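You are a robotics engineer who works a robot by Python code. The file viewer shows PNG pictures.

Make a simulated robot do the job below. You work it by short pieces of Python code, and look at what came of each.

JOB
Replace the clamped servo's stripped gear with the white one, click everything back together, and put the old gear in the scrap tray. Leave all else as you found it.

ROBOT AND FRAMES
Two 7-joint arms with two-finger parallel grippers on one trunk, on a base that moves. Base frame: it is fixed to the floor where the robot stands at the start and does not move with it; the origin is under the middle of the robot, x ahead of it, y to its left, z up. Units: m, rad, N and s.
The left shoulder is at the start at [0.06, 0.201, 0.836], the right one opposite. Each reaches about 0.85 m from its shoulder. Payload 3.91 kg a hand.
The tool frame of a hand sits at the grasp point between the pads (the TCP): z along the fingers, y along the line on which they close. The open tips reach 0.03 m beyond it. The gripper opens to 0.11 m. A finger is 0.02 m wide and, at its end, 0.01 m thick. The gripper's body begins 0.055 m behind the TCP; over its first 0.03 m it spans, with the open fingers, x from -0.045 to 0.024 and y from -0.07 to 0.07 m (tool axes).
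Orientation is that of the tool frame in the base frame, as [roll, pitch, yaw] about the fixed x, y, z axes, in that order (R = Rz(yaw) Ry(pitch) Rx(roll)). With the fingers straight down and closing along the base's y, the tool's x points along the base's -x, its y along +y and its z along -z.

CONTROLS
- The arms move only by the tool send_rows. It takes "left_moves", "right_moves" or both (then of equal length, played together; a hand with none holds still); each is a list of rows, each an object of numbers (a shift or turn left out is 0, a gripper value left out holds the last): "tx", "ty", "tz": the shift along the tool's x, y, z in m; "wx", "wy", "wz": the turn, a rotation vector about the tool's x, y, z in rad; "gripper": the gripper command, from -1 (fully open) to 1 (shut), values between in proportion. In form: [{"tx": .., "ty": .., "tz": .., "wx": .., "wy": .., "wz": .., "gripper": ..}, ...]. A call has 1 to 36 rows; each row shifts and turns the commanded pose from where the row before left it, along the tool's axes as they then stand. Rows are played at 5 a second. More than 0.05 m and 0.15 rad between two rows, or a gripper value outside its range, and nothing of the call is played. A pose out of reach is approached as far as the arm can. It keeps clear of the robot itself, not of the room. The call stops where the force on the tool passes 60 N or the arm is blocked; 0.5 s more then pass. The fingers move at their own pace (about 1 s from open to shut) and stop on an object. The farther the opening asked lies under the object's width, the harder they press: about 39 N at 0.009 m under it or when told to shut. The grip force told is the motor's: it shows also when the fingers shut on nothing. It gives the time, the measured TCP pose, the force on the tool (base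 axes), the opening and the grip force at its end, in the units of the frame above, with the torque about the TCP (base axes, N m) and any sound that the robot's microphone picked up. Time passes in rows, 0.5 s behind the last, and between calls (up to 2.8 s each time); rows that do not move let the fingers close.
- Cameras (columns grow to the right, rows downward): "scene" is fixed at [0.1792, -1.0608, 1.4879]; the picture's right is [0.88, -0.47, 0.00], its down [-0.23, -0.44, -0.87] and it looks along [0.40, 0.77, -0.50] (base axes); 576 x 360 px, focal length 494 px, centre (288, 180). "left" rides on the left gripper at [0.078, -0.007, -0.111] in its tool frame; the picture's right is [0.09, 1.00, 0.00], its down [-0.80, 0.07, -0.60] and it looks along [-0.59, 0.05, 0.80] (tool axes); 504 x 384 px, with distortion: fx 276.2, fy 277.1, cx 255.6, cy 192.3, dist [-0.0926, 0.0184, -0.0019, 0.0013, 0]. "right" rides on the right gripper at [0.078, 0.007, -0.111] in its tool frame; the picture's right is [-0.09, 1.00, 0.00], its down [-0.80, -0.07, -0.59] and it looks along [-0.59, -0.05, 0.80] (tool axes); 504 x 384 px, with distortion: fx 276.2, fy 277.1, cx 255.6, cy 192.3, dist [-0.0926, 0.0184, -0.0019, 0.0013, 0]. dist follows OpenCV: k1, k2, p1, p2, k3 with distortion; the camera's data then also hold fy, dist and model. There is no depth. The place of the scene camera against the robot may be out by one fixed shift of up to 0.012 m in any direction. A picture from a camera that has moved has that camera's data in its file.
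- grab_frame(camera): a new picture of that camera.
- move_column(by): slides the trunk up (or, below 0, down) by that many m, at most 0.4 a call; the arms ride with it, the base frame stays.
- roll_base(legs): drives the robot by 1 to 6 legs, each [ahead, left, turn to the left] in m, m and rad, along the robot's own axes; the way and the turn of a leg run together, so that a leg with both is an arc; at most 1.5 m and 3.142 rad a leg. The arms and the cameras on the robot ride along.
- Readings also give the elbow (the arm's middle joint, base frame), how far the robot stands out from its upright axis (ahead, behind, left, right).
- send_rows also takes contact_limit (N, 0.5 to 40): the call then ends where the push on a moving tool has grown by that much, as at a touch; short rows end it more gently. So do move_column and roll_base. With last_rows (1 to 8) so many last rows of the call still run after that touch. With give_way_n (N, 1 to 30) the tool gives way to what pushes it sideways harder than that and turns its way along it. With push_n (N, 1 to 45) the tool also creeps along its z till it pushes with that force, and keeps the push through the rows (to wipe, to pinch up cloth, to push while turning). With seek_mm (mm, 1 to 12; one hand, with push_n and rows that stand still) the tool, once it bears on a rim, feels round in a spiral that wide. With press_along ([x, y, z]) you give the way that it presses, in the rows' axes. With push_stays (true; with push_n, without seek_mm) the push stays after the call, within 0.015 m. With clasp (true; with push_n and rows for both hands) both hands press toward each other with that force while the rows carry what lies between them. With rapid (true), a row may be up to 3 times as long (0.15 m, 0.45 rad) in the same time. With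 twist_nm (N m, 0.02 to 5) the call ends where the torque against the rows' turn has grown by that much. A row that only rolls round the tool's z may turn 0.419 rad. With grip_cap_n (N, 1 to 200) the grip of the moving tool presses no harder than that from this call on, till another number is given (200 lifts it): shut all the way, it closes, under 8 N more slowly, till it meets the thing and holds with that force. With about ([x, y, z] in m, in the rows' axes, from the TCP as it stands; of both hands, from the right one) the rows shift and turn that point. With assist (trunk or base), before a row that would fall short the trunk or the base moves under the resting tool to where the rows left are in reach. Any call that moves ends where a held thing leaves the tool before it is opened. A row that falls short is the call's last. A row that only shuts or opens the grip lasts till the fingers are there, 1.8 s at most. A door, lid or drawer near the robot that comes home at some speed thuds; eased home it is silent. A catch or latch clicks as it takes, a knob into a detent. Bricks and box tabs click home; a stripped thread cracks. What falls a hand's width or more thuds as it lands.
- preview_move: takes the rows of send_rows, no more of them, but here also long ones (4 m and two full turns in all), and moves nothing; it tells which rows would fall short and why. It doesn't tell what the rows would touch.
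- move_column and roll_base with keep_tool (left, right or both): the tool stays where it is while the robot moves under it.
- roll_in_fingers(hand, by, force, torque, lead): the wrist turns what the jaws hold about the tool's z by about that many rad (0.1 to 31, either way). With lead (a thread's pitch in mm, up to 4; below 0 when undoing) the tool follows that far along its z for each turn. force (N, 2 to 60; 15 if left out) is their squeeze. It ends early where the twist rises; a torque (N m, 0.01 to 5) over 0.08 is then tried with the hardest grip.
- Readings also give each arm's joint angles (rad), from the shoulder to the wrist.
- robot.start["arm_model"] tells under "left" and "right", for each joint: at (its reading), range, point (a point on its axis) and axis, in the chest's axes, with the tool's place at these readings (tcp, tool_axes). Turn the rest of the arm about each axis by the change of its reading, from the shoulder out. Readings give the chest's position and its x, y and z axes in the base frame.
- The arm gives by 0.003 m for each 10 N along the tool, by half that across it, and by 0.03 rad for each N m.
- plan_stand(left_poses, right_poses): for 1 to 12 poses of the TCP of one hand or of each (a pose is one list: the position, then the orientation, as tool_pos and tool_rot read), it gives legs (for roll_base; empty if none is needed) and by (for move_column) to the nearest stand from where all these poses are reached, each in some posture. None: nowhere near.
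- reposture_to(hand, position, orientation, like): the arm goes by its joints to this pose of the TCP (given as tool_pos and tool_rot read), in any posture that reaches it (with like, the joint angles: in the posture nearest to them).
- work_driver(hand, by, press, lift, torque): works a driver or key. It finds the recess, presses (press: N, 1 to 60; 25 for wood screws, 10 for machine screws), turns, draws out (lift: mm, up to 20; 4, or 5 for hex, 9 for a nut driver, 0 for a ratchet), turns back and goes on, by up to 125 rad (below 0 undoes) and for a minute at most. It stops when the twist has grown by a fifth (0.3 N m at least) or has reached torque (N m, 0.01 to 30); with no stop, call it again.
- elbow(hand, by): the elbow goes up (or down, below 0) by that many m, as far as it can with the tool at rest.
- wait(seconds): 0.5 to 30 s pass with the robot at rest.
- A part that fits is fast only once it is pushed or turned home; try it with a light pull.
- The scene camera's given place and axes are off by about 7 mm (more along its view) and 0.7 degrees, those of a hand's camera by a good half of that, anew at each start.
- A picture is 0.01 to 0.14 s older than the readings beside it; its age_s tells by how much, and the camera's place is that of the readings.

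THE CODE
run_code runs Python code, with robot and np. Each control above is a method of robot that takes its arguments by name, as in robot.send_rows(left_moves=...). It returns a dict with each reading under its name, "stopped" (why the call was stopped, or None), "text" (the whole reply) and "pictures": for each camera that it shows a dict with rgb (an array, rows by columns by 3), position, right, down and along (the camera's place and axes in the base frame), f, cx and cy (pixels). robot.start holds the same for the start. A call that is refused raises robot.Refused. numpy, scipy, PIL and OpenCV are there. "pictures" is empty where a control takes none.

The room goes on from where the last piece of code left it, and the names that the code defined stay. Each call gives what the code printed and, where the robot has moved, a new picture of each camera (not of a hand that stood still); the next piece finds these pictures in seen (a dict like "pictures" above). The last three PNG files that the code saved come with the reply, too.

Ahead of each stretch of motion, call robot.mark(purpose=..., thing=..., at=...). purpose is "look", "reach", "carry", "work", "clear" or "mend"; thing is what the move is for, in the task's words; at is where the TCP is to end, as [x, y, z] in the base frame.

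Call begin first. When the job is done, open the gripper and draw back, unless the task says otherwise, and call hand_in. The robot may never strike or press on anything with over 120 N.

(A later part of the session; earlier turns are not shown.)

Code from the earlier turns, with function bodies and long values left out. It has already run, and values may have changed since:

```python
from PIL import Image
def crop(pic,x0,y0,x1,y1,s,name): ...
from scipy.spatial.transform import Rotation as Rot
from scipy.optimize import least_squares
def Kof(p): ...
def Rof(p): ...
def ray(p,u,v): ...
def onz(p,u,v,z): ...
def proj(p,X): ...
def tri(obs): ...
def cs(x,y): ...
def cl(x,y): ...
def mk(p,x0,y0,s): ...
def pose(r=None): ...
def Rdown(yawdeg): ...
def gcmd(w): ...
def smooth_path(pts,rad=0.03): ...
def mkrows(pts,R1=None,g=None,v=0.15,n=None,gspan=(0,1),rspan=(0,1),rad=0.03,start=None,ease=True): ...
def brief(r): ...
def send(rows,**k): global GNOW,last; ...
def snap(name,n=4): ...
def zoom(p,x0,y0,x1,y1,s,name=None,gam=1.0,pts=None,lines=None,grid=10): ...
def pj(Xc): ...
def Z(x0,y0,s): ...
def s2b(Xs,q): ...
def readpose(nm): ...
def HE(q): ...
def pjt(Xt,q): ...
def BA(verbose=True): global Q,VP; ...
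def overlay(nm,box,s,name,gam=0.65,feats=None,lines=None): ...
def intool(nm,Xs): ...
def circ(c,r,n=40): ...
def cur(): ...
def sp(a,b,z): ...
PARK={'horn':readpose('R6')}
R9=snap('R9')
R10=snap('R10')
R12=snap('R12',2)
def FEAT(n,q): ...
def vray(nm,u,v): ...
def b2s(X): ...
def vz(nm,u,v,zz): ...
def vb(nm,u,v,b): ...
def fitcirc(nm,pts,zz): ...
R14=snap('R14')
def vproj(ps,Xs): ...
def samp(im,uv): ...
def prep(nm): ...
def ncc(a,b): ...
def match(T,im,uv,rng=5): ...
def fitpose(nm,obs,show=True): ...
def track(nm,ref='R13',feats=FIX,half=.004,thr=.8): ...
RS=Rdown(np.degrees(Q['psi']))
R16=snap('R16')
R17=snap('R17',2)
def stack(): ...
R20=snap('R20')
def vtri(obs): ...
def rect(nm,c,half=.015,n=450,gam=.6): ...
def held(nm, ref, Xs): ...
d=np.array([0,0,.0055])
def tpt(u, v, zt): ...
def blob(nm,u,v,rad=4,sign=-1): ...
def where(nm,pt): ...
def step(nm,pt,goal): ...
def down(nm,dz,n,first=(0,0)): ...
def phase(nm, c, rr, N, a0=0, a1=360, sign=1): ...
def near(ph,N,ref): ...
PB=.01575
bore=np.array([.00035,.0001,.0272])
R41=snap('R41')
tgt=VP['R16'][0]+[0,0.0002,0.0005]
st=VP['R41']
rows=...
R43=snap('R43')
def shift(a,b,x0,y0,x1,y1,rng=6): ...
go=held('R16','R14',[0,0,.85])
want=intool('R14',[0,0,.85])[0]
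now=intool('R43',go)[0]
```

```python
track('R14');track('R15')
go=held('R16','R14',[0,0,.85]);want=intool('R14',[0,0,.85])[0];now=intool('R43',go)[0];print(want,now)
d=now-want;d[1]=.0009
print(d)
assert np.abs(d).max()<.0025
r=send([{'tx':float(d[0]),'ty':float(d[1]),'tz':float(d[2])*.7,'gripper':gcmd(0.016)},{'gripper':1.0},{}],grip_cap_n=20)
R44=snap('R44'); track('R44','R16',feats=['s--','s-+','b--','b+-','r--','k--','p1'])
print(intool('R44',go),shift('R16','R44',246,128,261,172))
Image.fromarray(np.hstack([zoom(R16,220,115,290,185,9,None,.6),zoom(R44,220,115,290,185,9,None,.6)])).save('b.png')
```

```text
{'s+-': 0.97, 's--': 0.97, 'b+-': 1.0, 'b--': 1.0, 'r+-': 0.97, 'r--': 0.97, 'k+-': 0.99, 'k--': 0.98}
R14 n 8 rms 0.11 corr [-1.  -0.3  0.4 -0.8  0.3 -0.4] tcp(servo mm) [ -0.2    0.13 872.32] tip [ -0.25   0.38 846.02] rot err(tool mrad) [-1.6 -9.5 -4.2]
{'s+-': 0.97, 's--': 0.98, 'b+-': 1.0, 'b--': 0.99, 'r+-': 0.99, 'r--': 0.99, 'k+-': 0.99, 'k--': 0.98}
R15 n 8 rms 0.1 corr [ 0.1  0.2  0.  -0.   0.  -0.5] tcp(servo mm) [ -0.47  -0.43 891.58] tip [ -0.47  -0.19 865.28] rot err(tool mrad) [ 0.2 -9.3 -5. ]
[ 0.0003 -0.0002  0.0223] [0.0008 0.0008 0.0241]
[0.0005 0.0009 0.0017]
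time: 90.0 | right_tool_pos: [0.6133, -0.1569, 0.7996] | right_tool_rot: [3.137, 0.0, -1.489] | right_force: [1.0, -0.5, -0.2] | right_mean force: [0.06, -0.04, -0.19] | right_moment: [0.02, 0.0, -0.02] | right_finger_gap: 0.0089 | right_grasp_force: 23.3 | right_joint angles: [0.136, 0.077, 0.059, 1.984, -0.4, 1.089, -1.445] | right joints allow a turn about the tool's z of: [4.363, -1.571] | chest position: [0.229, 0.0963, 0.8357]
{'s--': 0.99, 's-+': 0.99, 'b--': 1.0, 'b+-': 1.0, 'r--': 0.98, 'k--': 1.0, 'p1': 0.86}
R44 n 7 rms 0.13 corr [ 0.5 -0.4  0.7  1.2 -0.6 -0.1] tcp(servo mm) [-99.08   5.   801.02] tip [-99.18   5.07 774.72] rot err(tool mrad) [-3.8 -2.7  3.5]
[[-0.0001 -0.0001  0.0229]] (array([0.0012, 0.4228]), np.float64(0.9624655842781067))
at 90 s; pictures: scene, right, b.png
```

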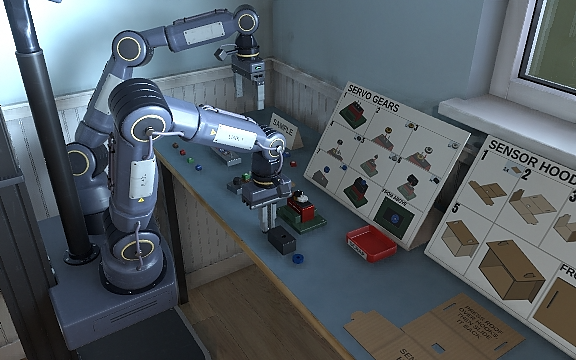

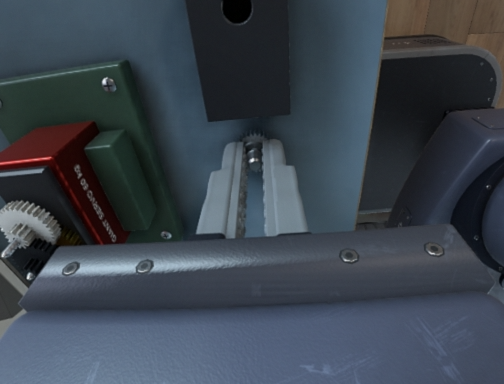

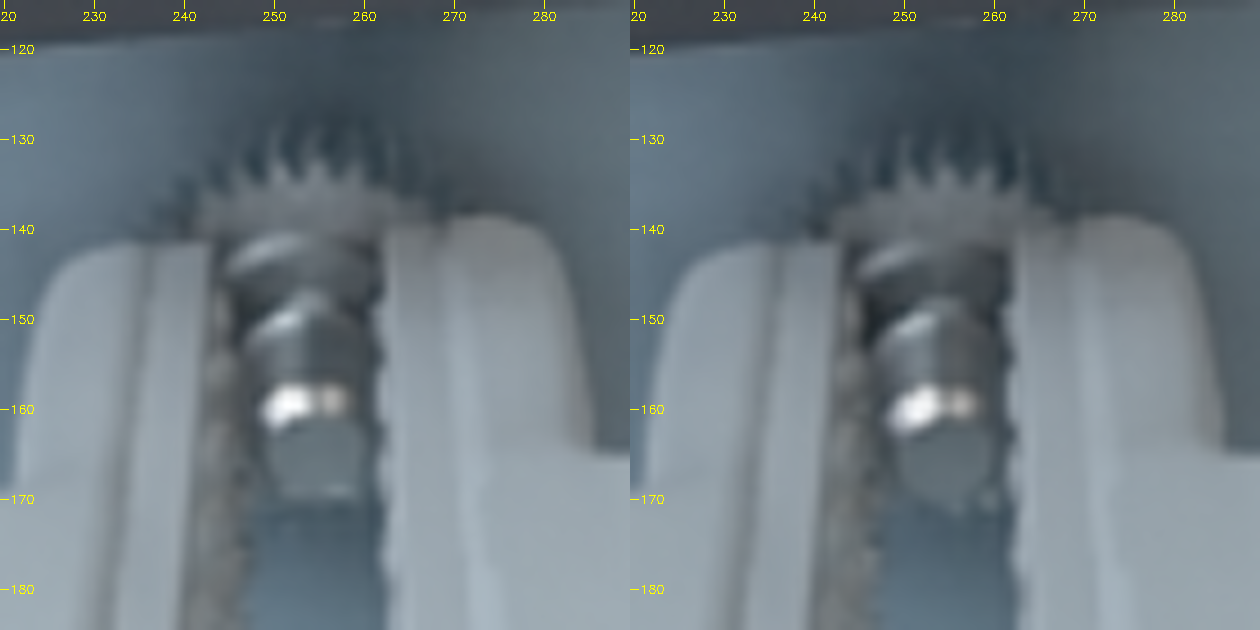

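```python
bore=np.array([-.0001,-.00015,.0354])
st=VP['R44'];Rg=Rot.from_euler('z',np.radians(2.3))*st[1]
tgt=sp(0,0,0.851)-Rg.apply(bore)
robot.mark(purpose="carry",thing="servo output gear",at=list(sp(0,0,0.8727)))
rows=mkrows([st[0]+[0,0,0.06],sp(-0.06,0.003,0.903),tgt+[0,0,0.017],tgt],Rg,v=0.11,start=st,rad=0.025,rspan=(0.15,0.85))
r=send(rows);print(tgt)
R45=snap('R45'); track('R45','R15');print('bore',where('R45',bore)*1000,shift('R15','R45',246,134,261,168))
zoom(R45,205,85,305,195,9,'b.png',.65)
```

```text
time: 92.4 | right_tool_pos: [0.7108, -0.1534, 0.8852] | right_tool_rot: [3.138, 0.003, -1.449] | right_force: [1.1, 0.5, -0.3] | right_moment: [-0.02, -0.04, -0.03] | right_finger_gap: 0.0089 | right_grasp_force: 23.6 | right_joint angles: [0.082, 0.274, 0.105, 1.47, -0.382, 1.419, -1.515] | right joints allow a turn about the tool's z of: [4.712, -1.571] | chest position: [0.2292, 0.0963, 0.8357]
[ 0.713  -0.1534  0.8864]
{'s+-': 0.99, 's--': 0.96, 'b+-': 1.0, 'b--': 0.99, 'r+-': 0.99, 'r--': 0.99, 'k+-': 0.99, 'k--': 0.98}
R45 n 8 rms 0.09 corr [ 0.5 -0.1 -0.4  0.5 -0.6  0.5] tcp(servo mm) [ -1.57  -0.03 885.46] tip [ -1.65   0.06 859.16] rot err(tool mrad) [ -2.8  -3.3 -37. ]
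bore [ -1.5248   0.1951 850.0595] (array([0.0869, 0.4707]), np.float64(0.9806771278381348))
at 92 s; pictures: scene, right, b.png
```

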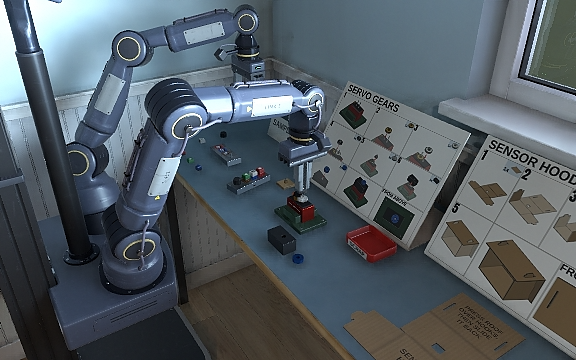

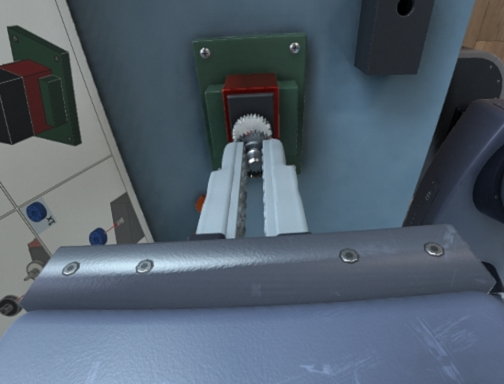

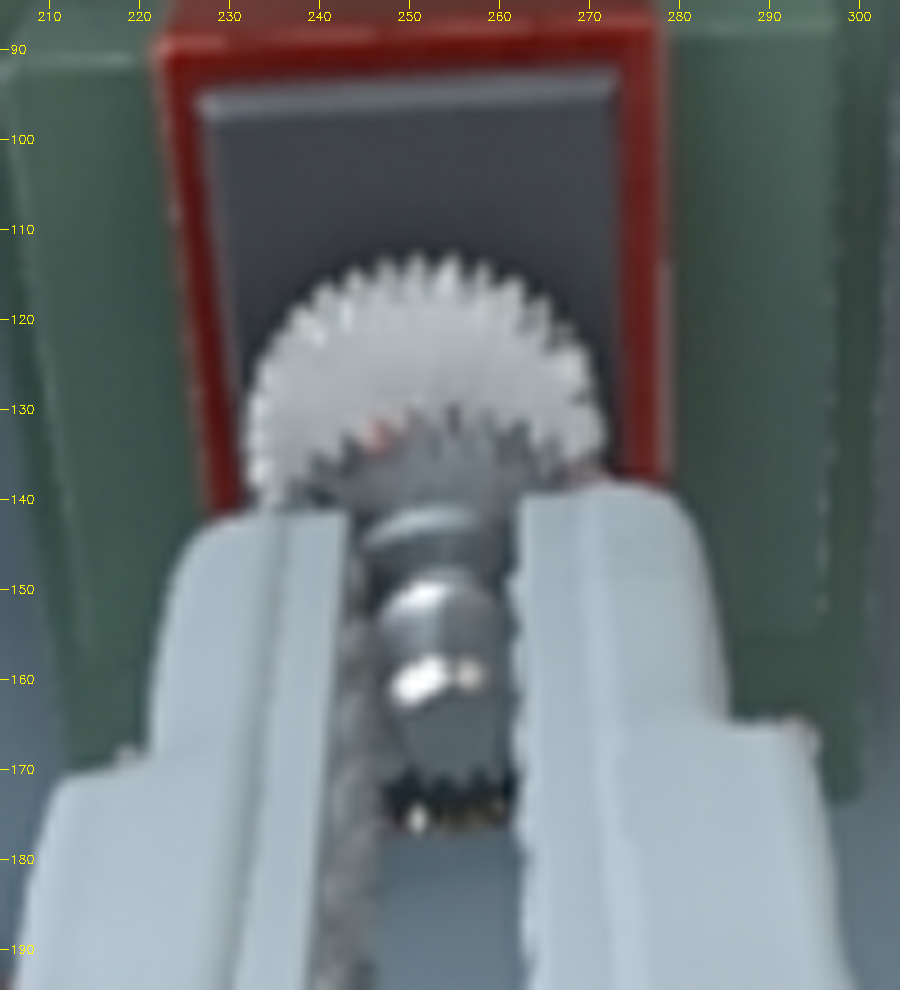

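```python
s=step('R45',bore,[-.0001,0,.848]);print(s)
r=send([{k:v/2 for k,v in s.items()}]*2)
R46=snap('R46'); track('R46','R15');w=where('R46',bore);print('bore',w*1000)
assert np.abs(w[:2]).max()<.001
robot.mark(purpose="work",thing="servo output gear",at=list(sp(0,0,0.8727)))
r=send(down('R46',.0015,11,tuple(-.75*w[:2])),contact_limit=3.5)
R47=snap('R47'); track('R47','R14');print('bore',where('R47',bore)*1000,shift('R45','R47',246,134,261,168))
Image.fromarray(np.hstack([zoom(R14,215,90,295,195,8,None,.6),zoom(R47,215,90,295,195,8,None,.6)])).save('b.png')
```

```text
{'tx': 0.0002548981747613488, 'ty': -0.0014220709615455477, 'tz': 0.0020548197018631503}
time: 93.1 | right_tool_pos: [0.713, -0.1542, 0.8824] | right_tool_rot: [3.14, 0.003, -1.449] | right_force: [0.5, -0.1, -1.0] | right_moment: [0.0, -0.04, -0.03] | right_finger_gap: 0.0089 | right_grasp_force: 23.3 | right_joint angles: [0.084, 0.278, 0.103, 1.47, -0.382, 1.414, -1.517] | right joints allow a turn about the tool's z of: [4.712, -1.571] | chest position: [0.2293, 0.0963, 0.8357]
{'s+-': 0.97, 's--': 0.98, 'b+-': 0.99, 'b--': 0.99, 'r+-': 0.99, 'r--': 0.98, 'k+-': 0.99, 'k--': 0.95}
R46 n 8 rms 0.13 corr [-0.   0.2  0.6 -0.3 -0.2  0.5] tcp(servo mm) [ -0.05  -0.2  883.01] tip [ -0.1   -0.14 856.72] rot err(tool mrad) [ -1.9  -2.3 -36.6]
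bore [  0.0246  -0.0167 847.6134]
time: 95.5 | right_tool_pos: [0.7134, -0.1537, 0.8717] | right_tool_rot: [3.138, 0.003, -1.449] | right_force: [-0.2, -0.6, 0.5] | right_moment: [0.04, -0.01, -0.01] | right_finger_gap: 0.0089 | right_grasp_force: 23.7 | right_joint angles: [0.089, 0.284, 0.099, 1.496, -0.384, 1.382, -1.513] | right joints allow a turn about the tool's z of: [4.712, -1.571] | chest position: [0.2292, 0.0963, 0.8357] | stopped in row 10 (right hand): the force on the tool changed by as much as was asked; the commanded pose now lies on the row's line, as far along as the tool got
{'s+-': 0.98, 's--': 0.96, 'b+-': 1.0, 'b--': 1.0, 'r+-': 0.99, 'r--': 0.99, 'k+-': 0.99, 'k--': 0.98}
R47 n 8 rms 0.08 corr [-0.3  0.  -0.2 -0.   0.1 -0.2] tcp(servo mm) [ -0.13  -0.1  872.44] tip [ -0.2   -0.04 846.14] rot err(tool mrad) [ -2.9  -2.4 -36.5]
bore [ -0.0844   0.0891 837.0398] (array([ 0.01  , -0.0239]), np.float64(0.9973204135894775))
at 95 s; pictures: scene, right, b.png
```

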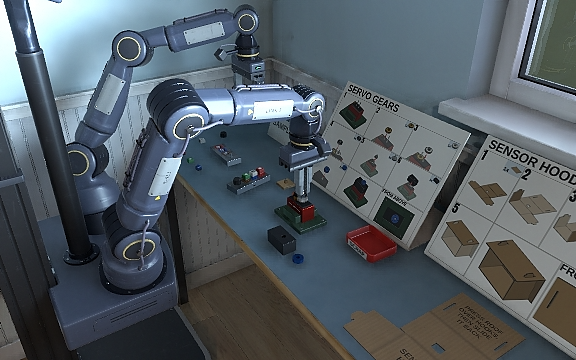

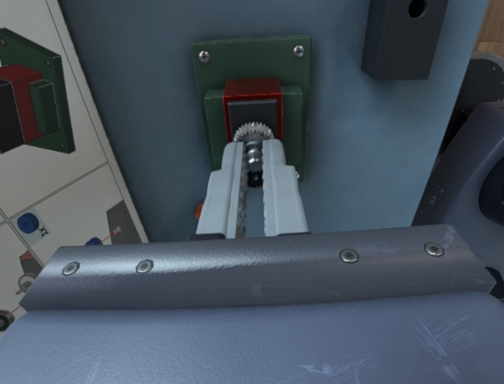

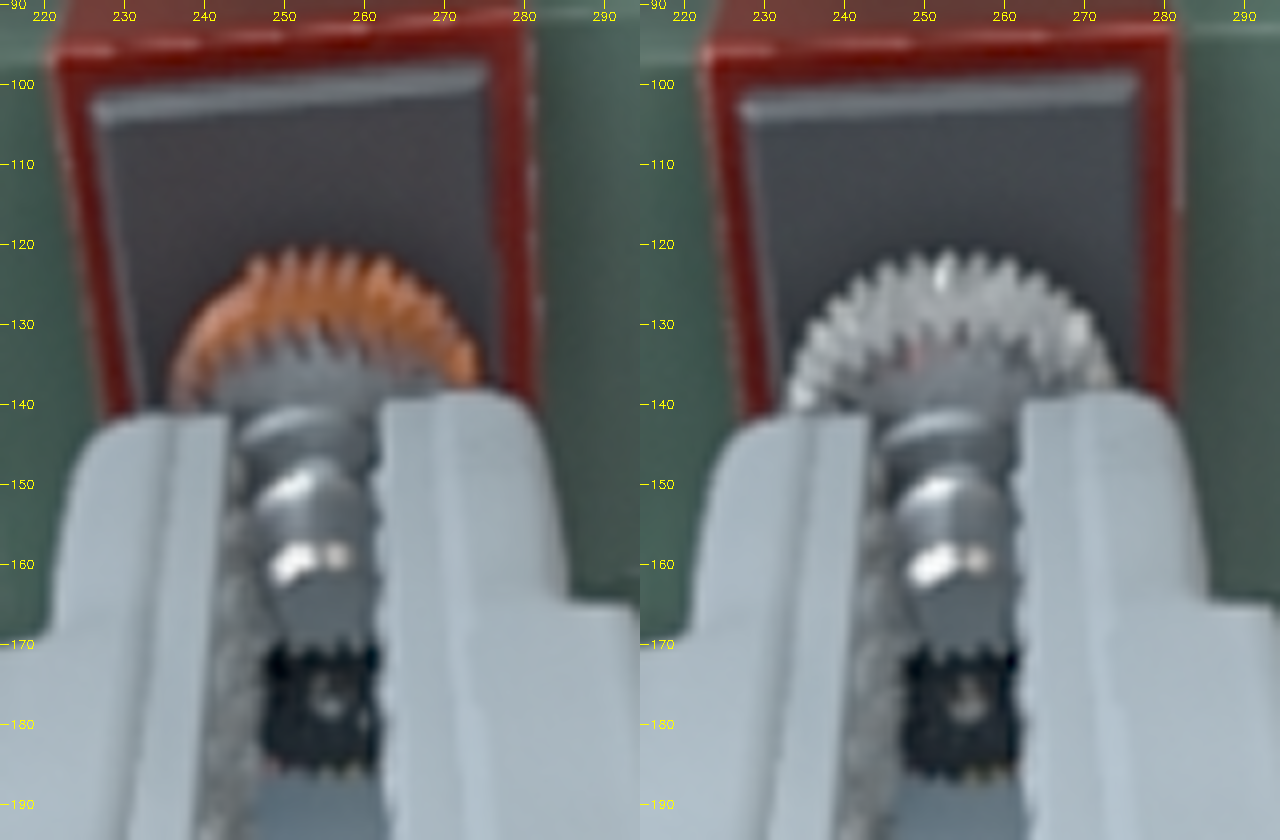

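```python
robot.mark(purpose="clear",thing="servo output gear",at=list(VP['R47'][0]))
r=send([{'gripper':gcmd(0.026)}])
R48=snap('R48',3);track('R48','R14')
tgt=PARK['cover'][0]
robot.mark(purpose="reach",thing="servo cover",at=list(tgt))
st=VP['R48']
rows=mkrows([st[0]+[0,0,0.034],sp(-0.055,-0.03,0.906),tgt+[0,0,0.065],tgt],PARK['cover'][1],g=gcmd(.052),gspan=(.15,.6),v=0.12,start=st,rad=0.02,rspan=(.15,.75))
r=send(rows);print(tgt)
R49=snap('R49'); print(readpose('R49')[0],(RS.inv()*readpose('R49')[1]).as_rotvec(),(RS.inv()*PARK['cover'][1]).as_rotvec())
zoom(R48,215,100,295,195,9,'a.png',.6)
Image.fromarray(np.hstack([zoom(R12,190,75,315,240,5,None,.6),zoom(R49,190,75,315,240,5,None,.6)])).save('b.png')
CB=[(240,150,268,178),(202,106,222,122),(276,100,293,116),(224,218,240,232),(280,216,296,229)]
for b in CB: print(shift('R11','R12',*b),shift('R12','R49',*b))
```

```text
time: 96.0 | right_tool_pos: [0.7135, -0.1537, 0.8719] | right_tool_rot: [3.138, 0.003, -1.449] | right_force: [0.0, -0.7, 0.6] | right_mean force: [-0.11, 0.02, 0.28] | right_moment: [0.0, 0.03, 0.02] | right_finger_gap: 0.0258 | right_grasp_force: 0.1 | right_joint angles: [0.091, 0.284, 0.099, 1.494, -0.384, 1.384, -1.515] | right joints allow a turn about the tool's z of: [4.712, -1.571] | chest position: [0.2292, 0.0963, 0.8357]
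{'s+-': 0.98, 's--': 0.96, 'b+-': 0.99, 'b--': 1.0, 'r+-': 0.99, 'r--': 0.98, 'k+-': 0.99, 'k--': 0.97}
R48 n 8 rms 0.08 corr [-0.4  0.  -0.2  0.1  0.  -0.1] tcp(servo mm) [ -0.12  -0.13 872.54] tip [ -0.21  -0.06 846.24] rot err(tool mrad) [ -3.4  -2.9 -36.6]
time: 98.6 | right_tool_pos: [0.6179, -0.2221, 0.8005] | right_tool_rot: [3.141, -0.003, -1.486] | right_force: [-0.3, -0.2, 0.3] | right_moment: [0.0, 0.03, 0.02] | right_finger_gap: 0.052 | right_grasp_force: 0.1 | right_joint angles: [0.248, 0.07, -0.028, 1.911, -0.384, 1.089, -1.669] | right joints allow a turn about the tool's z of: [4.712, -1.222] | chest position: [0.229, 0.0962, 0.8357]
[ 0.618  -0.2213  0.801 ]
[ 0.618  -0.2223  0.8011] [-0.0003  0.0027  0.0009] [-0.0017  0.0043  0.002 ]
(array([ 0.1206, -0.245 ]), np.float64(0.9974357485771179)) (array([-0.8605, -0.6845]), np.float64(0.9950125217437744))
(array([ 0.1074, -0.0369]), np.float64(0.9991157054901123)) (array([-0.7827, -0.7267]), np.float64(0.995959460735321))
(array([ 0.1018, -0.0183]), np.float64(0.9917166233062744)) (array([-1.2382, -0.5978]), np.float64(0.987280547618866))
(array([ 0.036 , -0.1716]), np.float64(0.9993894100189209)) (array([-0.7834, -0.7122]), np.float64(0.9988366961479187))
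(array([ 0.0698, -0.2553]), np.float64(0.995087742805481)) (array([-1.0679, -0.4545]), np.float64(0.9978135824203491))
at 99 s; pictures: scene, right, a.png, b.png
```

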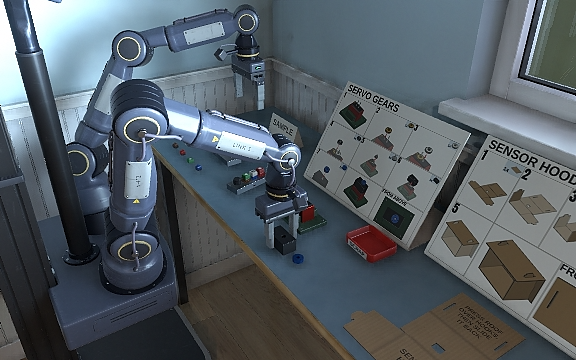

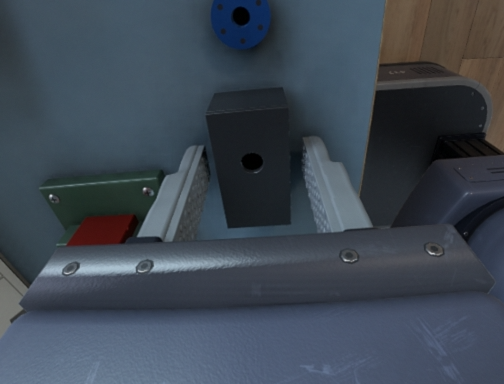

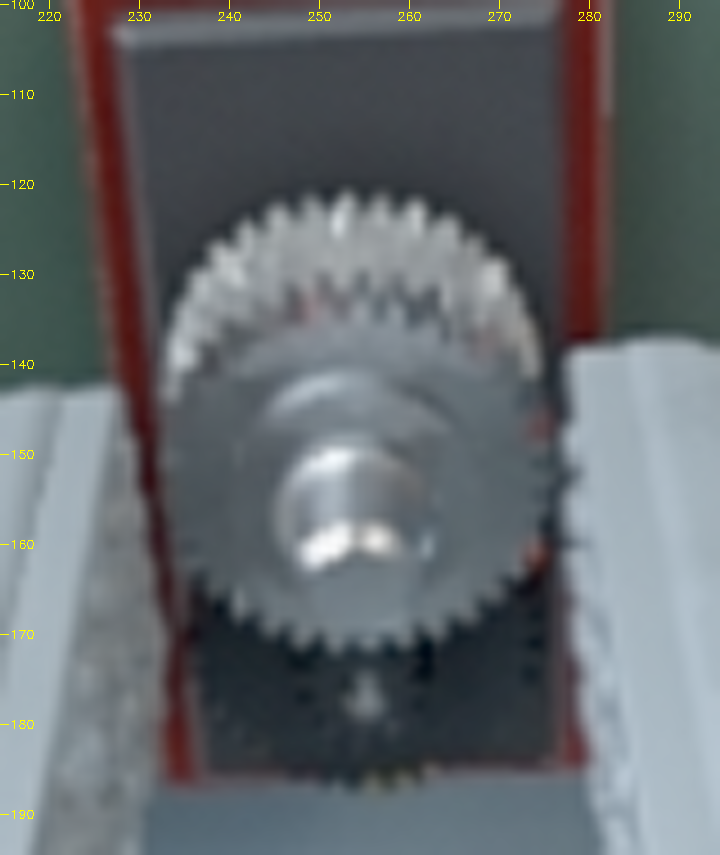

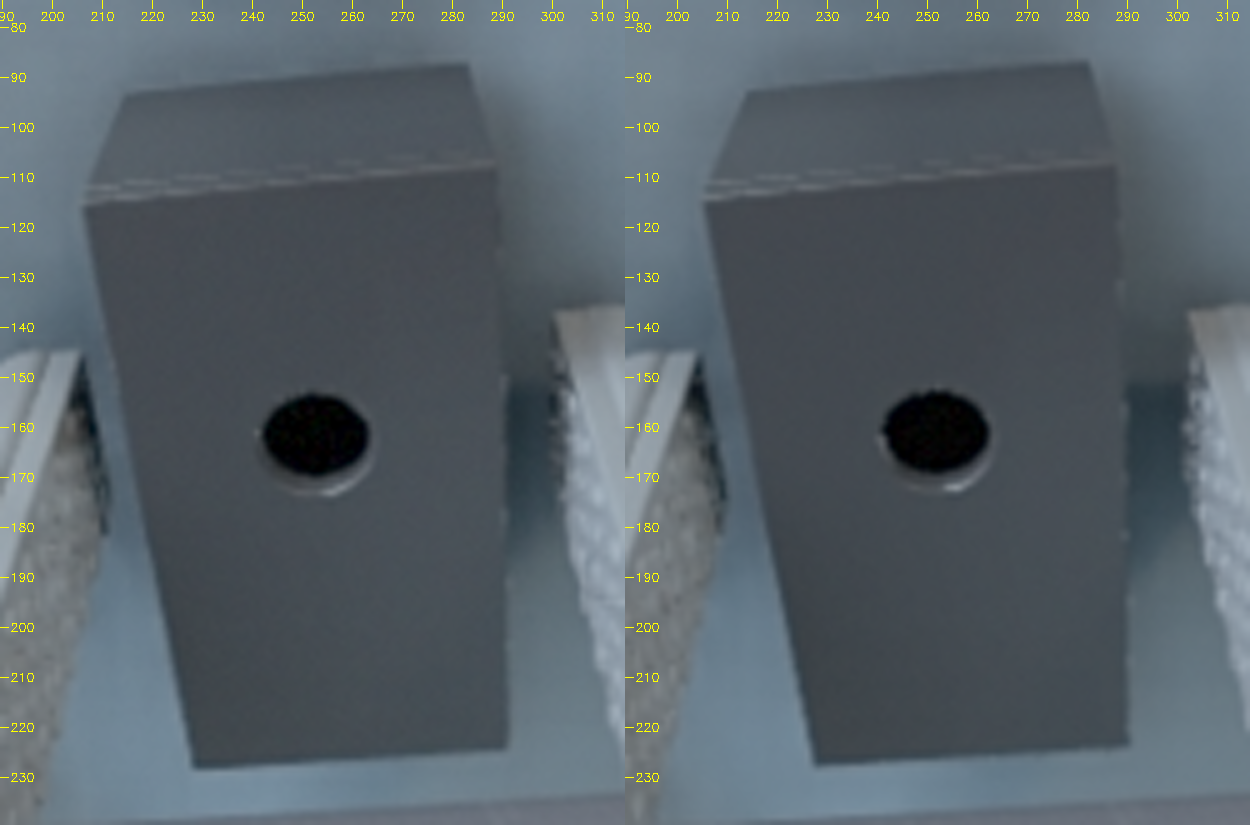

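```python
r=send([{'ty':-.0004,'gripper':gcmd(0.042)},{'gripper':1.0},{}],grip_cap_n=40)
R50=snap('R50'); st=readpose('R50')
robot.mark(purpose="carry",thing="servo cover",at=list(VP['R9'][0]))
tgt=VP['R9'][0]+[0,0,0.048]
rows=mkrows([st[0]+[0,0,0.085],sp(-0.065,-0.037,0.915),tgt+[0,0,0.015],tgt],None,v=0.11,start=st,rad=0.025)
r=send(rows);print(tgt)
R51=snap('R51'); track('R51','R10')
print('ref',b2s(VP['R9'][0])*1000,(RS.inv()*VP['R9'][1]).as_rotvec()*1000)
for b in CB[1:]: print(shift('R10','R51',*b))
Image.fromarray(np.hstack([zoom(R10,190,45,315,240,5,None,.6),zoom(R51,190,45,315,240,5,None,.6)])).save('b.png')
```

```text
time: 100.3 | right_tool_pos: [0.6192, -0.2221, 0.8009] | right_tool_rot: [-3.14, -0.005, -1.486] | right_force: [-0.6, -0.1, -0.7] | right_mean force: [-0.24, -0.14, 0.1] | right_moment: [0.01, 0.01, 0.0] | right_finger_gap: 0.0361 | right_grasp_force: 38.6 | right_joint angles: [0.246, 0.07, -0.026, 1.911, -0.384, 1.089, -1.663] | right joints allow a turn about the tool's z of: [4.712, -1.222] | chest position: [0.229, 0.0962, 0.8357]
time: 102.8 | right_tool_pos: [0.7121, -0.1453, 0.9] | right_tool_rot: [-3.14, -0.005, -1.486] | right_force: [0.2, -0.3, 0.3] | right_moment: [0.01, 0.0, -0.03] | right_finger_gap: 0.0361 | right_grasp_force: 39.0 | right_joint angles: [0.056, 0.271, 0.117, 1.44, -0.389, 1.459, -1.454] | right joints allow a turn about the tool's z of: [4.538, -1.571] | chest position: [0.2292, 0.0963, 0.8357]
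[ 0.7125 -0.1449  0.9005]
{'s+-': 0.97, 's--': 0.96, 'b+-': 1.0, 'b--': 0.99, 'r+-': 1.0, 'r--': 0.99, 'k+-': 0.99, 'k--': 0.98}
R51 n 8 rms 0.07 corr [ 0.5 -0.2 -0.1 -0.1  0.1  0.2] tcp(servo mm) [ -0.17   8.28 899.98] tip [ -0.11   8.16 873.68] rot err(tool mrad) [2.5 4.4 1.6]
ref [  0.2041   8.3253 852.4782] [-1.5972  3.7641  2.9626]
(array([ 0.196 , -2.8045]), np.float64(0.9946214556694031))
(array([ 0.6175, -2.3204]), np.float64(0.9825742840766907))
(array([-0.6922, -1.7049]), np.float64(0.9604201912879944))
(array([-0.3412, -1.8288]), np.float64(0.996543288230896))
at 103 s; pictures: scene, right, b.png
```

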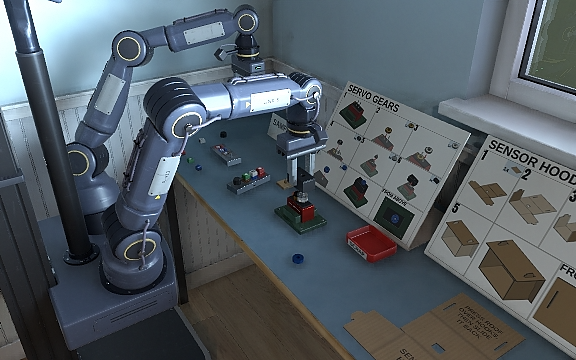

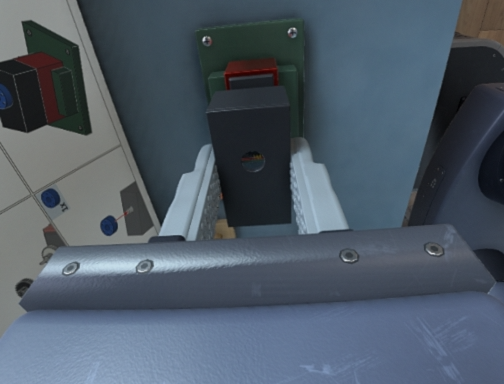

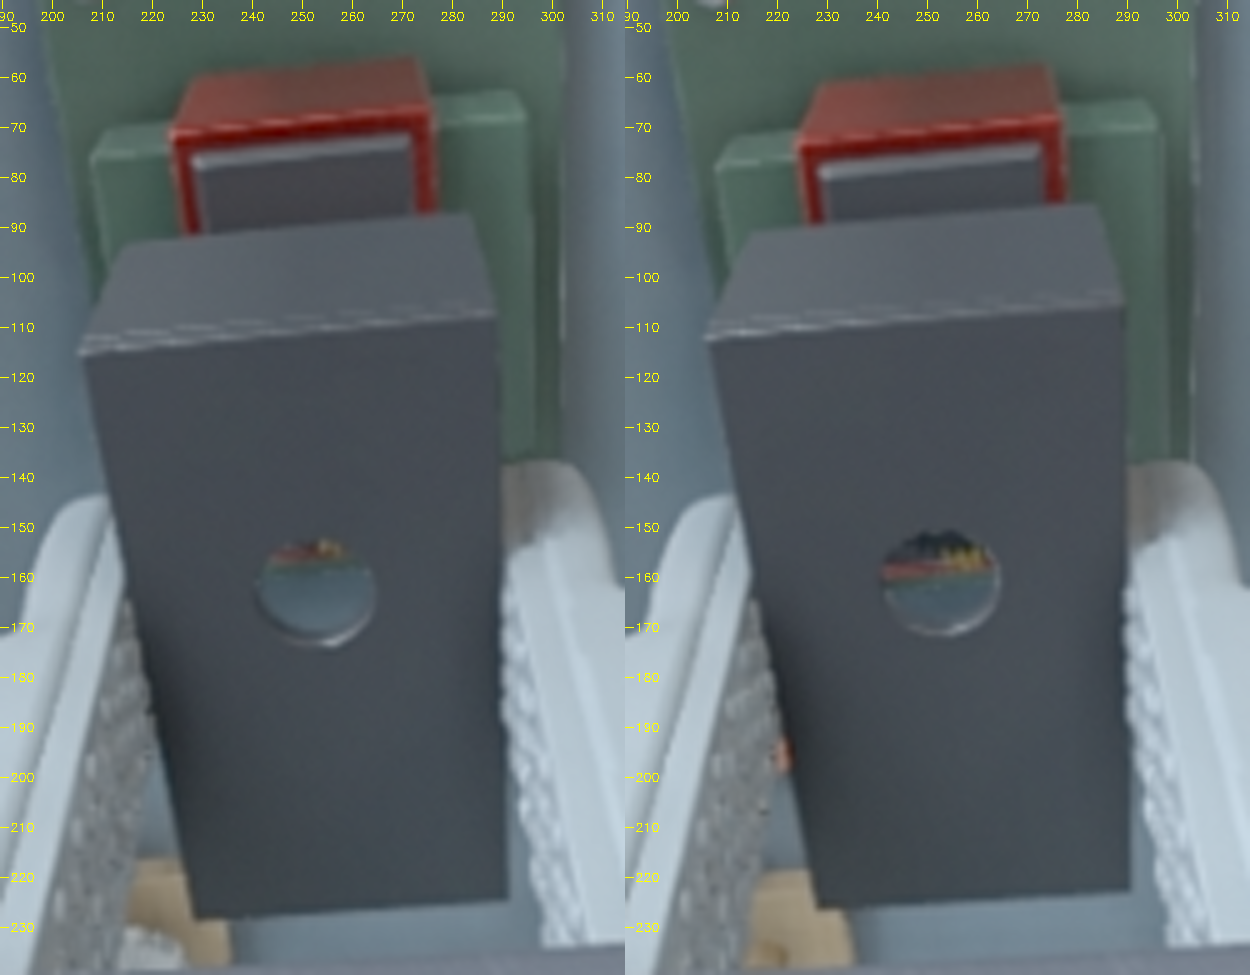

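```python
CF=['c+-','c--','c++','c-+','m+-','m--']
Xt=intool('R9',[FEAT(n,Q) for n in CF]);uv0=pjt(Xt,Q)
def coverfit(a,b):
    sh=np.array([shift(a,b,u-7,v-7,u+7,min(v+7,231))[0] for u,v in uv0])
    f=lambda d:np.r_[((pjt(Rot.from_rotvec(d[3:]).apply(Xt)+d[:3],Q)-uv0-sh)/.12).ravel(),d/np.array([.005,.001,.0007,.004,.01,.03])]
    s=least_squares(f,np.zeros(6),x_scale=1e-3,loss='soft_l1');print(a,b,sh.round(1).ravel(),(s.x*1000).round(2));return s.x
d0=coverfit('R9','R10');d1=coverfit('R10','R11');d2=coverfit('R11','R50');d3=coverfit('R50','R51');d4=coverfit('R10','R51');d5=coverfit('R9','R51')
```

```text
R9 R10 [ 1.3 -0.6 -0.5 -0.1  0.2 -0.1 -0.1 -0.   6.8 -8.6 -3.  -1. ] [ 0.04  0.16  0.22 -2.02 -1.41  4.65]
R10 R11 [  0.2  -0.4 -16.1   1.6  -0.2   0.1   0.2  -0.1   8.7   6.6  -6.5   8.5] [  -3.37   -2.21    8.76  -31.38 -143.32  -31.37]
R11 R50 [ 0.2 -2.7  0.3 -2.4 -0.5 -2.  -0.3 -1.6  0.2 -2.2  0.3 -2. ] [ 0.93  0.02  0.51 -0.7   0.15  4.91]
R50 R51 [ -0.2   0.8   1.2  10.7  -0.2   0.1  -0.3  -0.1  14.8   5.1   2.8 -13.2] [ -0.58  -0.07  -0.47 -31.1   12.65   8.62]
R10 R51 [ 0.2 -2.8  0.6 -2.4 -0.7 -1.8 -0.4 -1.6 -0.5 -2.   0.8 -1.8] [ 1.01  0.05  0.29  2.91 -0.7   6.85]
R9 R51 [ 4.4 -3.6  0.2 -2.5 -0.5 -2.  -0.5 -1.7  6.9 -9.4 -2.1 -3.1] [ 1.21  0.26  0.33 -1.26  2.7  12.96]
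at 103 s; pictures: none, as the robot has not moved
```

```python
cpt=intool('R9',[0,Q['b0'],.8165])[0]+[.00097,.00003,.0004]
chole=intool('R9',[0,0,.847])[0]+[.00097,.00007,.0004]
w=where('R51',cpt);print(w*1000,where('R51',chole)*1000)
s=step('R51',cpt,[0,Q['b0'],.8305]);print(s)
rows=[{'tx':s['tx']*a,'ty':s['ty']*a,'tz':s['tz']*b} for a,b in zip([.5,.5,0,0,0,0,0,0],[.09,.14,.145,.145,.145,.145,.12,.07])]
r=send(rows,contact_limit=4)
R52=snap('R52'); track('R52','R9',feats=['s+-','s--','b+-','b--']);print(where('R52',cpt)*1000,where('R52',chole)*1000)
zoom(R52,180,25,320,240,5,'b.png',.6)
```

```text
[ -0.2602   6.9084 863.6023] [ -0.4141  -1.0232 894.1068]
{'tx': -0.0011868111085975043, 'ty': -0.00017603959523331358, 'tz': 0.03309798142885636}
time: 104.8 | right_tool_pos: [0.7131, -0.1432, 0.8672] | right_tool_rot: [-3.14, -0.005, -1.486] | right_force: [0.1, -0.4, 0.1] | right_moment: [-0.01, -0.02, -0.03] | right_finger_gap: 0.0361 | right_grasp_force: 38.2 | right_joint angles: [0.073, 0.288, 0.106, 1.52, -0.394, 1.36, -1.443] | right joints allow a turn about the tool's z of: [5.585, -1.571] | chest position: [0.2292, 0.0963, 0.8357]
{'s+-': 0.99, 's--': 0.94, 'b+-': 0.99, 'b--': 1.0}
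R52 n 4 rms 0.06 corr [-0.6 -0.2 -0.2 -0.1  0.3 -0.3] tcp(servo mm) [  0.22   9.41 867.54] tip [  0.25   9.29 841.24] rot err(tool mrad) [1.5 4.3 2.3]
[  0.0911   8.0388 831.167 ] [ -0.0371   0.1062 861.6714]
at 105 s; pictures: scene, right, b.png
```

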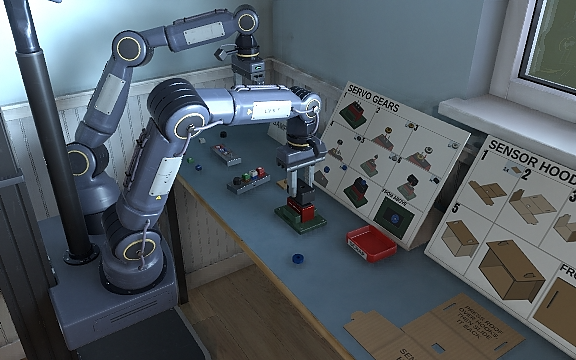

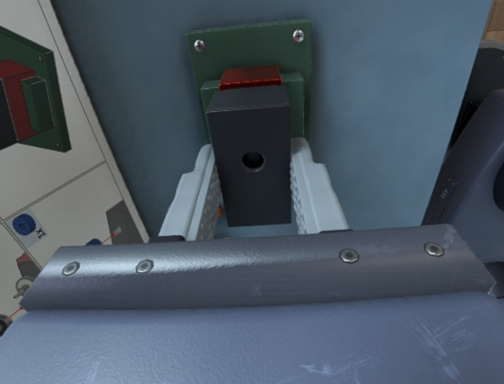

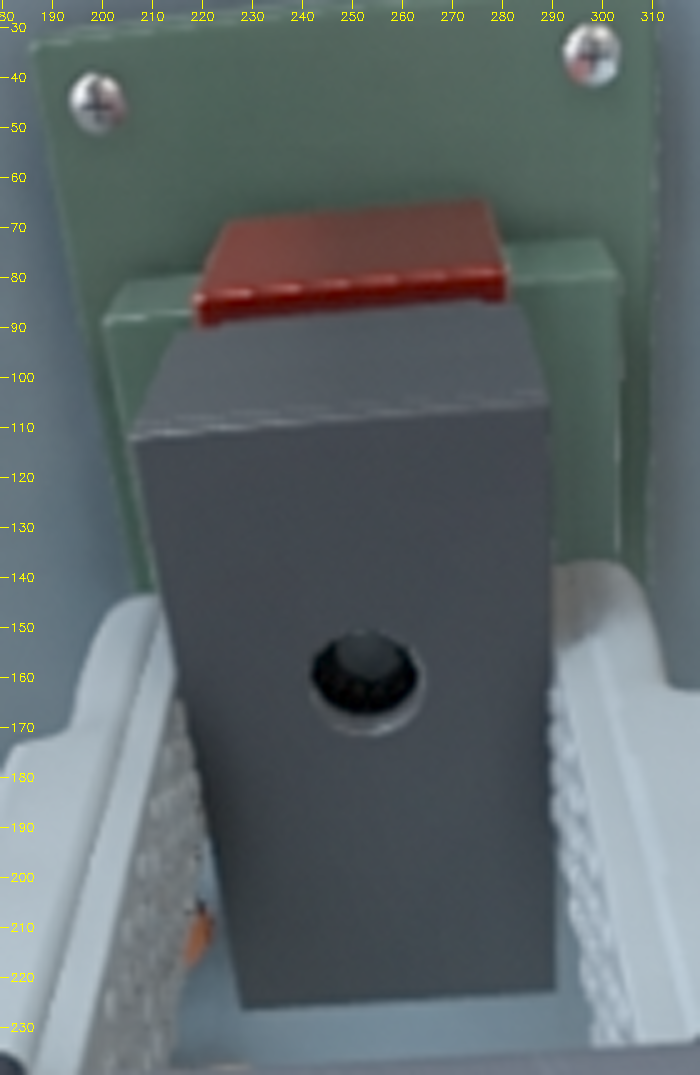

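```python
robot.mark(purpose="work",thing="servo cover",at=list(sp(0,.0093,.8528)))
r=send(down('R52',.0015,13),contact_limit=5)
R53=snap('R53'); track('R53','R9',feats=['s+-','s--','b+-','b--']);print(where('R53',cpt)*1000)
Image.fromarray(np.hstack([zoom(R9,195,60,310,235,5,None,.6),zoom(R53,195,60,310,235,5,None,.6)])).save('b.png')
```

```text
time: 107.9 | right_tool_pos: [0.7137, -0.1437, 0.8524] | right_tool_rot: [3.141, -0.005, -1.486] | right_force: [1.1, -0.6, -2.5] | right_moment: [-0.03, 0.07, -0.02] | right_finger_gap: 0.0361 | right_grasp_force: 38.9 | right_joint angles: [0.082, 0.297, 0.101, 1.55, -0.398, 1.318, -1.44] | right joints allow a turn about the tool's z of: [5.585, -1.571] | chest position: [0.2294, 0.0962, 0.8357] | heard: snap | stopped in row 13 (right hand): the force on the tool changed by as much as was asked; the commanded pose now lies on the row's line, as far along as the tool got
{'s+-': 0.99, 's--': 0.96, 'b+-': 1.0, 'b--': 1.0}
R53 n 4 rms 0.12 corr [-0.6 -0.6 -0.5 -0.1  0.3 -0.6] tcp(servo mm) [  0.23   9.28 853.09] tip [  0.22   9.18 826.79] rot err(tool mrad) [-0.2  3.9  1.9]
[  0.0418   7.9339 816.7141]
at 108 s; pictures: scene, right, b.png
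```

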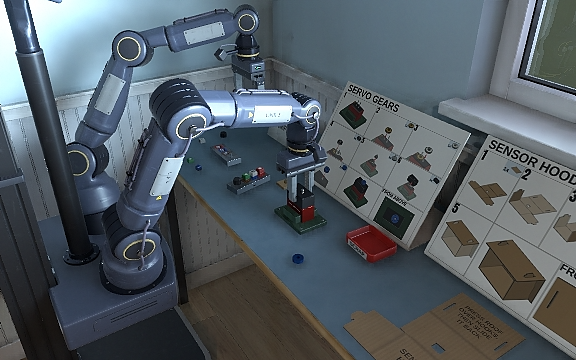

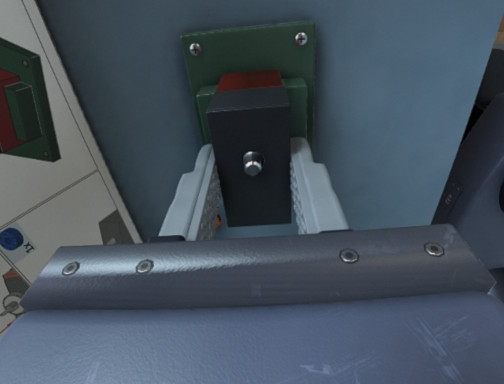

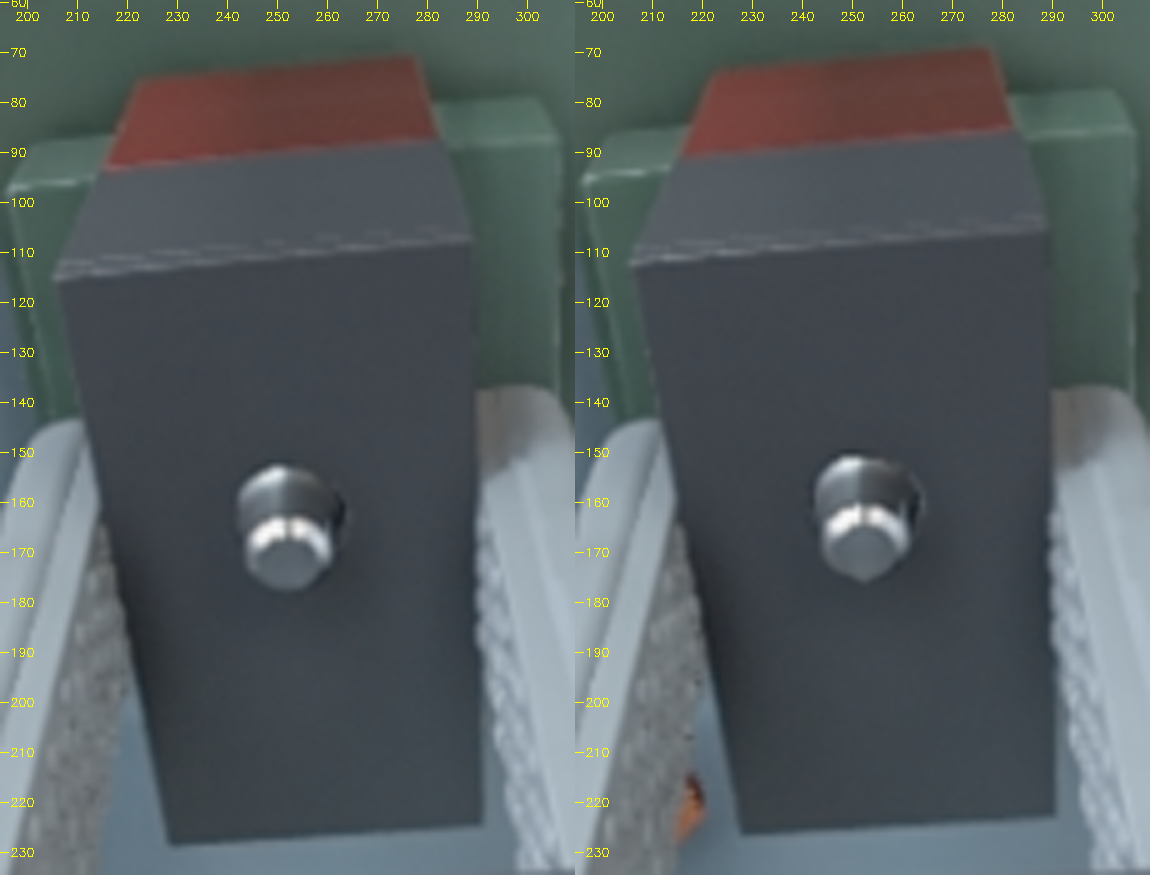

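```python
r=send([{'tz':.002},{'tz':.002},{'tz':.001},{},{},{}])
R54=snap('R54',2); track('R54','R9',feats=['s+-','s--','b+-','b--']);print(where('R54',cpt)*1000)
f=r['right_mean force'][2];dz=min((f+3)*.0003,.0058)
r=send([{'tz':-dz*.4},{'tz':-dz*.4},{'tz':-dz*.2},{},{},{}])
R55=snap('R55',2); track('R55','R9',feats=['s+-','s--','b+-','b--']);print(where('R55',cpt)*1000)
Image.fromarray(np.hstack([zoom(R54,195,60,310,235,5,None,.6),zoom(R55,195,60,310,235,5,None,.6)])).save('b.png')
```

```text
time: 109.1 | right_tool_pos: [0.7137, -0.1437, 0.8524] | right_tool_rot: [-3.14, -0.005, -1.486] | right_force: [-0.9, -1.2, 8.0] | right_mean force: [-0.87, -1.14, 8.86] | right_moment: [-0.01, 0.14, 0.02] | right_finger_gap: 0.0361 | right_grasp_force: 38.4 | right_joint angles: [0.084, 0.3, 0.101, 1.548, -0.398, 1.318, -1.44] | right joints allow a turn about the tool's z of: [5.585, -1.571] | chest position: [0.2288, 0.0964, 0.8358]
{'s+-': 0.99, 's--': 0.97, 'b+-': 1.0, 'b--': 1.0}
R54 n 4 rms 0.1 corr [-0.7 -0.6 -0.5 -0.2  0.3 -0.6] tcp(servo mm) [  0.16   9.27 853.14] tip [  0.19   9.17 826.84] rot err(tool mrad) [1.1 3.9 1.9]
[  0.0233   7.9216 816.7616]
time: 110.4 | right_tool_pos: [0.7137, -0.1437, 0.8524] | right_tool_rot: [3.141, -0.005, -1.486] | right_force: [-0.7, 0.0, 2.1] | right_mean force: [-0.26, -0.8, 2.37] | right_moment: [0.01, 0.08, -0.01] | right_finger_gap: 0.0361 | right_grasp_force: 39.2 | right_joint angles: [0.084, 0.298, 0.101, 1.55, -0.398, 1.318, -1.44] | right joints allow a turn about the tool's z of: [5.585, -1.571] | chest position: [0.2292, 0.0963, 0.8357]
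{'s+-': 0.99, 's--': 0.96, 'b+-': 1.0, 'b--': 1.0}
R55 n 4 rms 0.12 corr [-0.6 -0.6 -0.5 -0.1  0.3 -0.6] tcp(servo mm) [  0.22   9.28 853.09] tip [  0.22   9.18 826.79] rot err(tool mrad) [-0.1  3.9  1.8]
[  0.04     7.9327 816.7139]
at 110 s; pictures: scene, b.png
```

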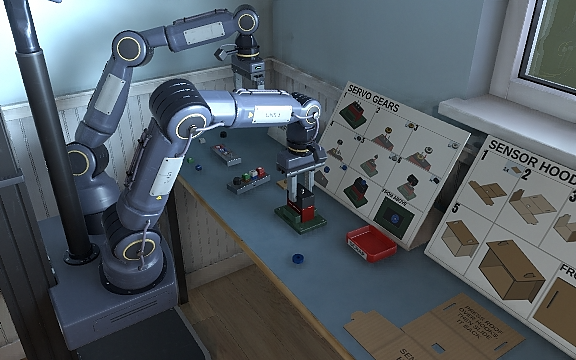

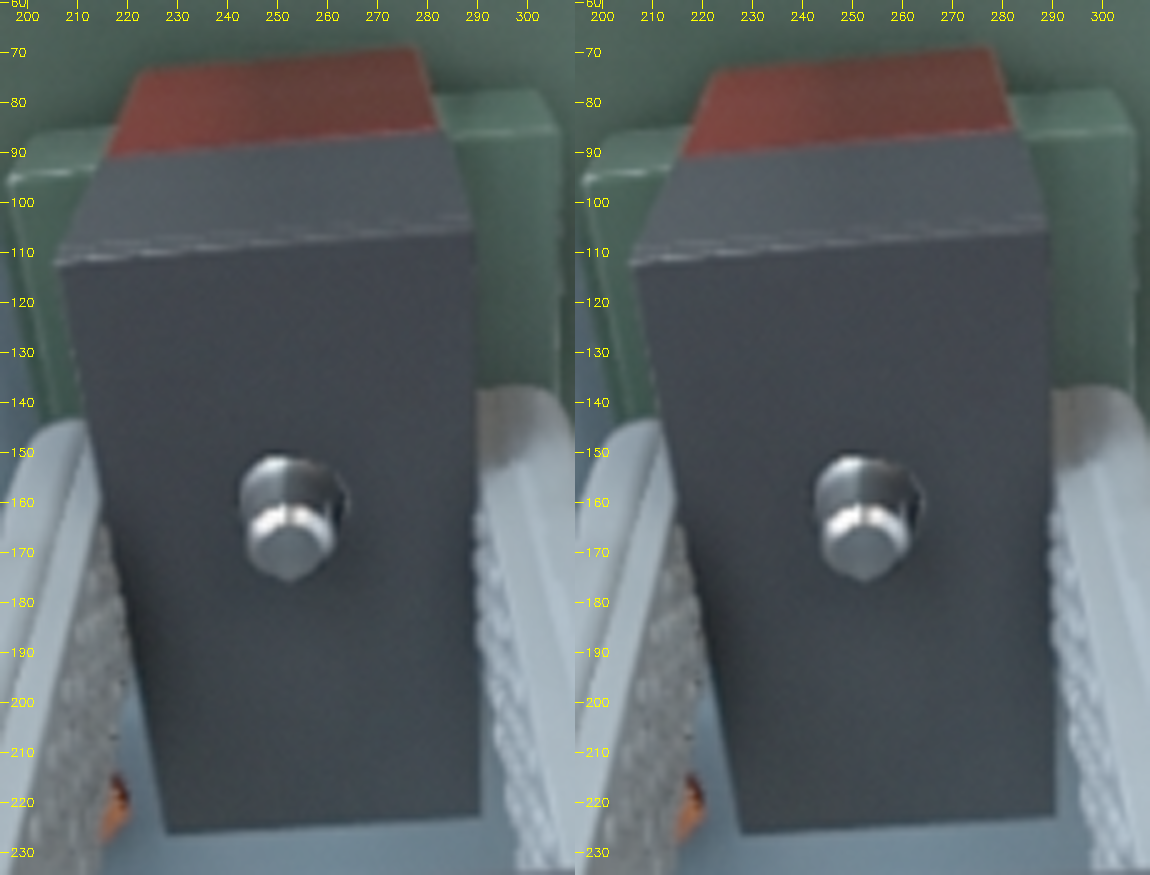

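```python
r=send([{'tz':-.0014},{'tz':-.0012},{},{},{}])
R56=snap('R56',2); track('R56','R9',feats=['s+-','s--','b+-','b--']);print(where('R56',cpt)*1000,shift('R55','R56',280,216,296,229))
```

```text
time: 111.5 | right_tool_pos: [0.7137, -0.1437, 0.8524] | right_tool_rot: [3.141, -0.003, -1.486] | right_force: [-0.2, -0.1, -6.2] | right_mean force: [0.57, 0.43, -6.0] | right_moment: [0.01, 0.03, 0.01] | right_finger_gap: 0.0361 | right_grasp_force: 38.7 | right_joint angles: [0.082, 0.297, 0.101, 1.55, -0.398, 1.318, -1.44] | right joints allow a turn about the tool's z of: [5.585, -1.571] | chest position: [0.2295, 0.0962, 0.8357]
{'s+-': 0.99, 's--': 0.96, 'b+-': 1.0, 'b--': 1.0}
R56 n 4 rms 0.12 corr [-0.6 -0.7 -0.5 -0.2  0.3 -0.6] tcp(servo mm) [  0.23   9.21 853.13] tip [  0.23   9.13 826.83] rot err(tool mrad) [-0.2  2.8  1.8]
[  0.046    7.8963 816.7496] (array([-0.0312,  0.002 ]), np.float64(0.9998679757118225))
at 112 s; pictures: scene
```

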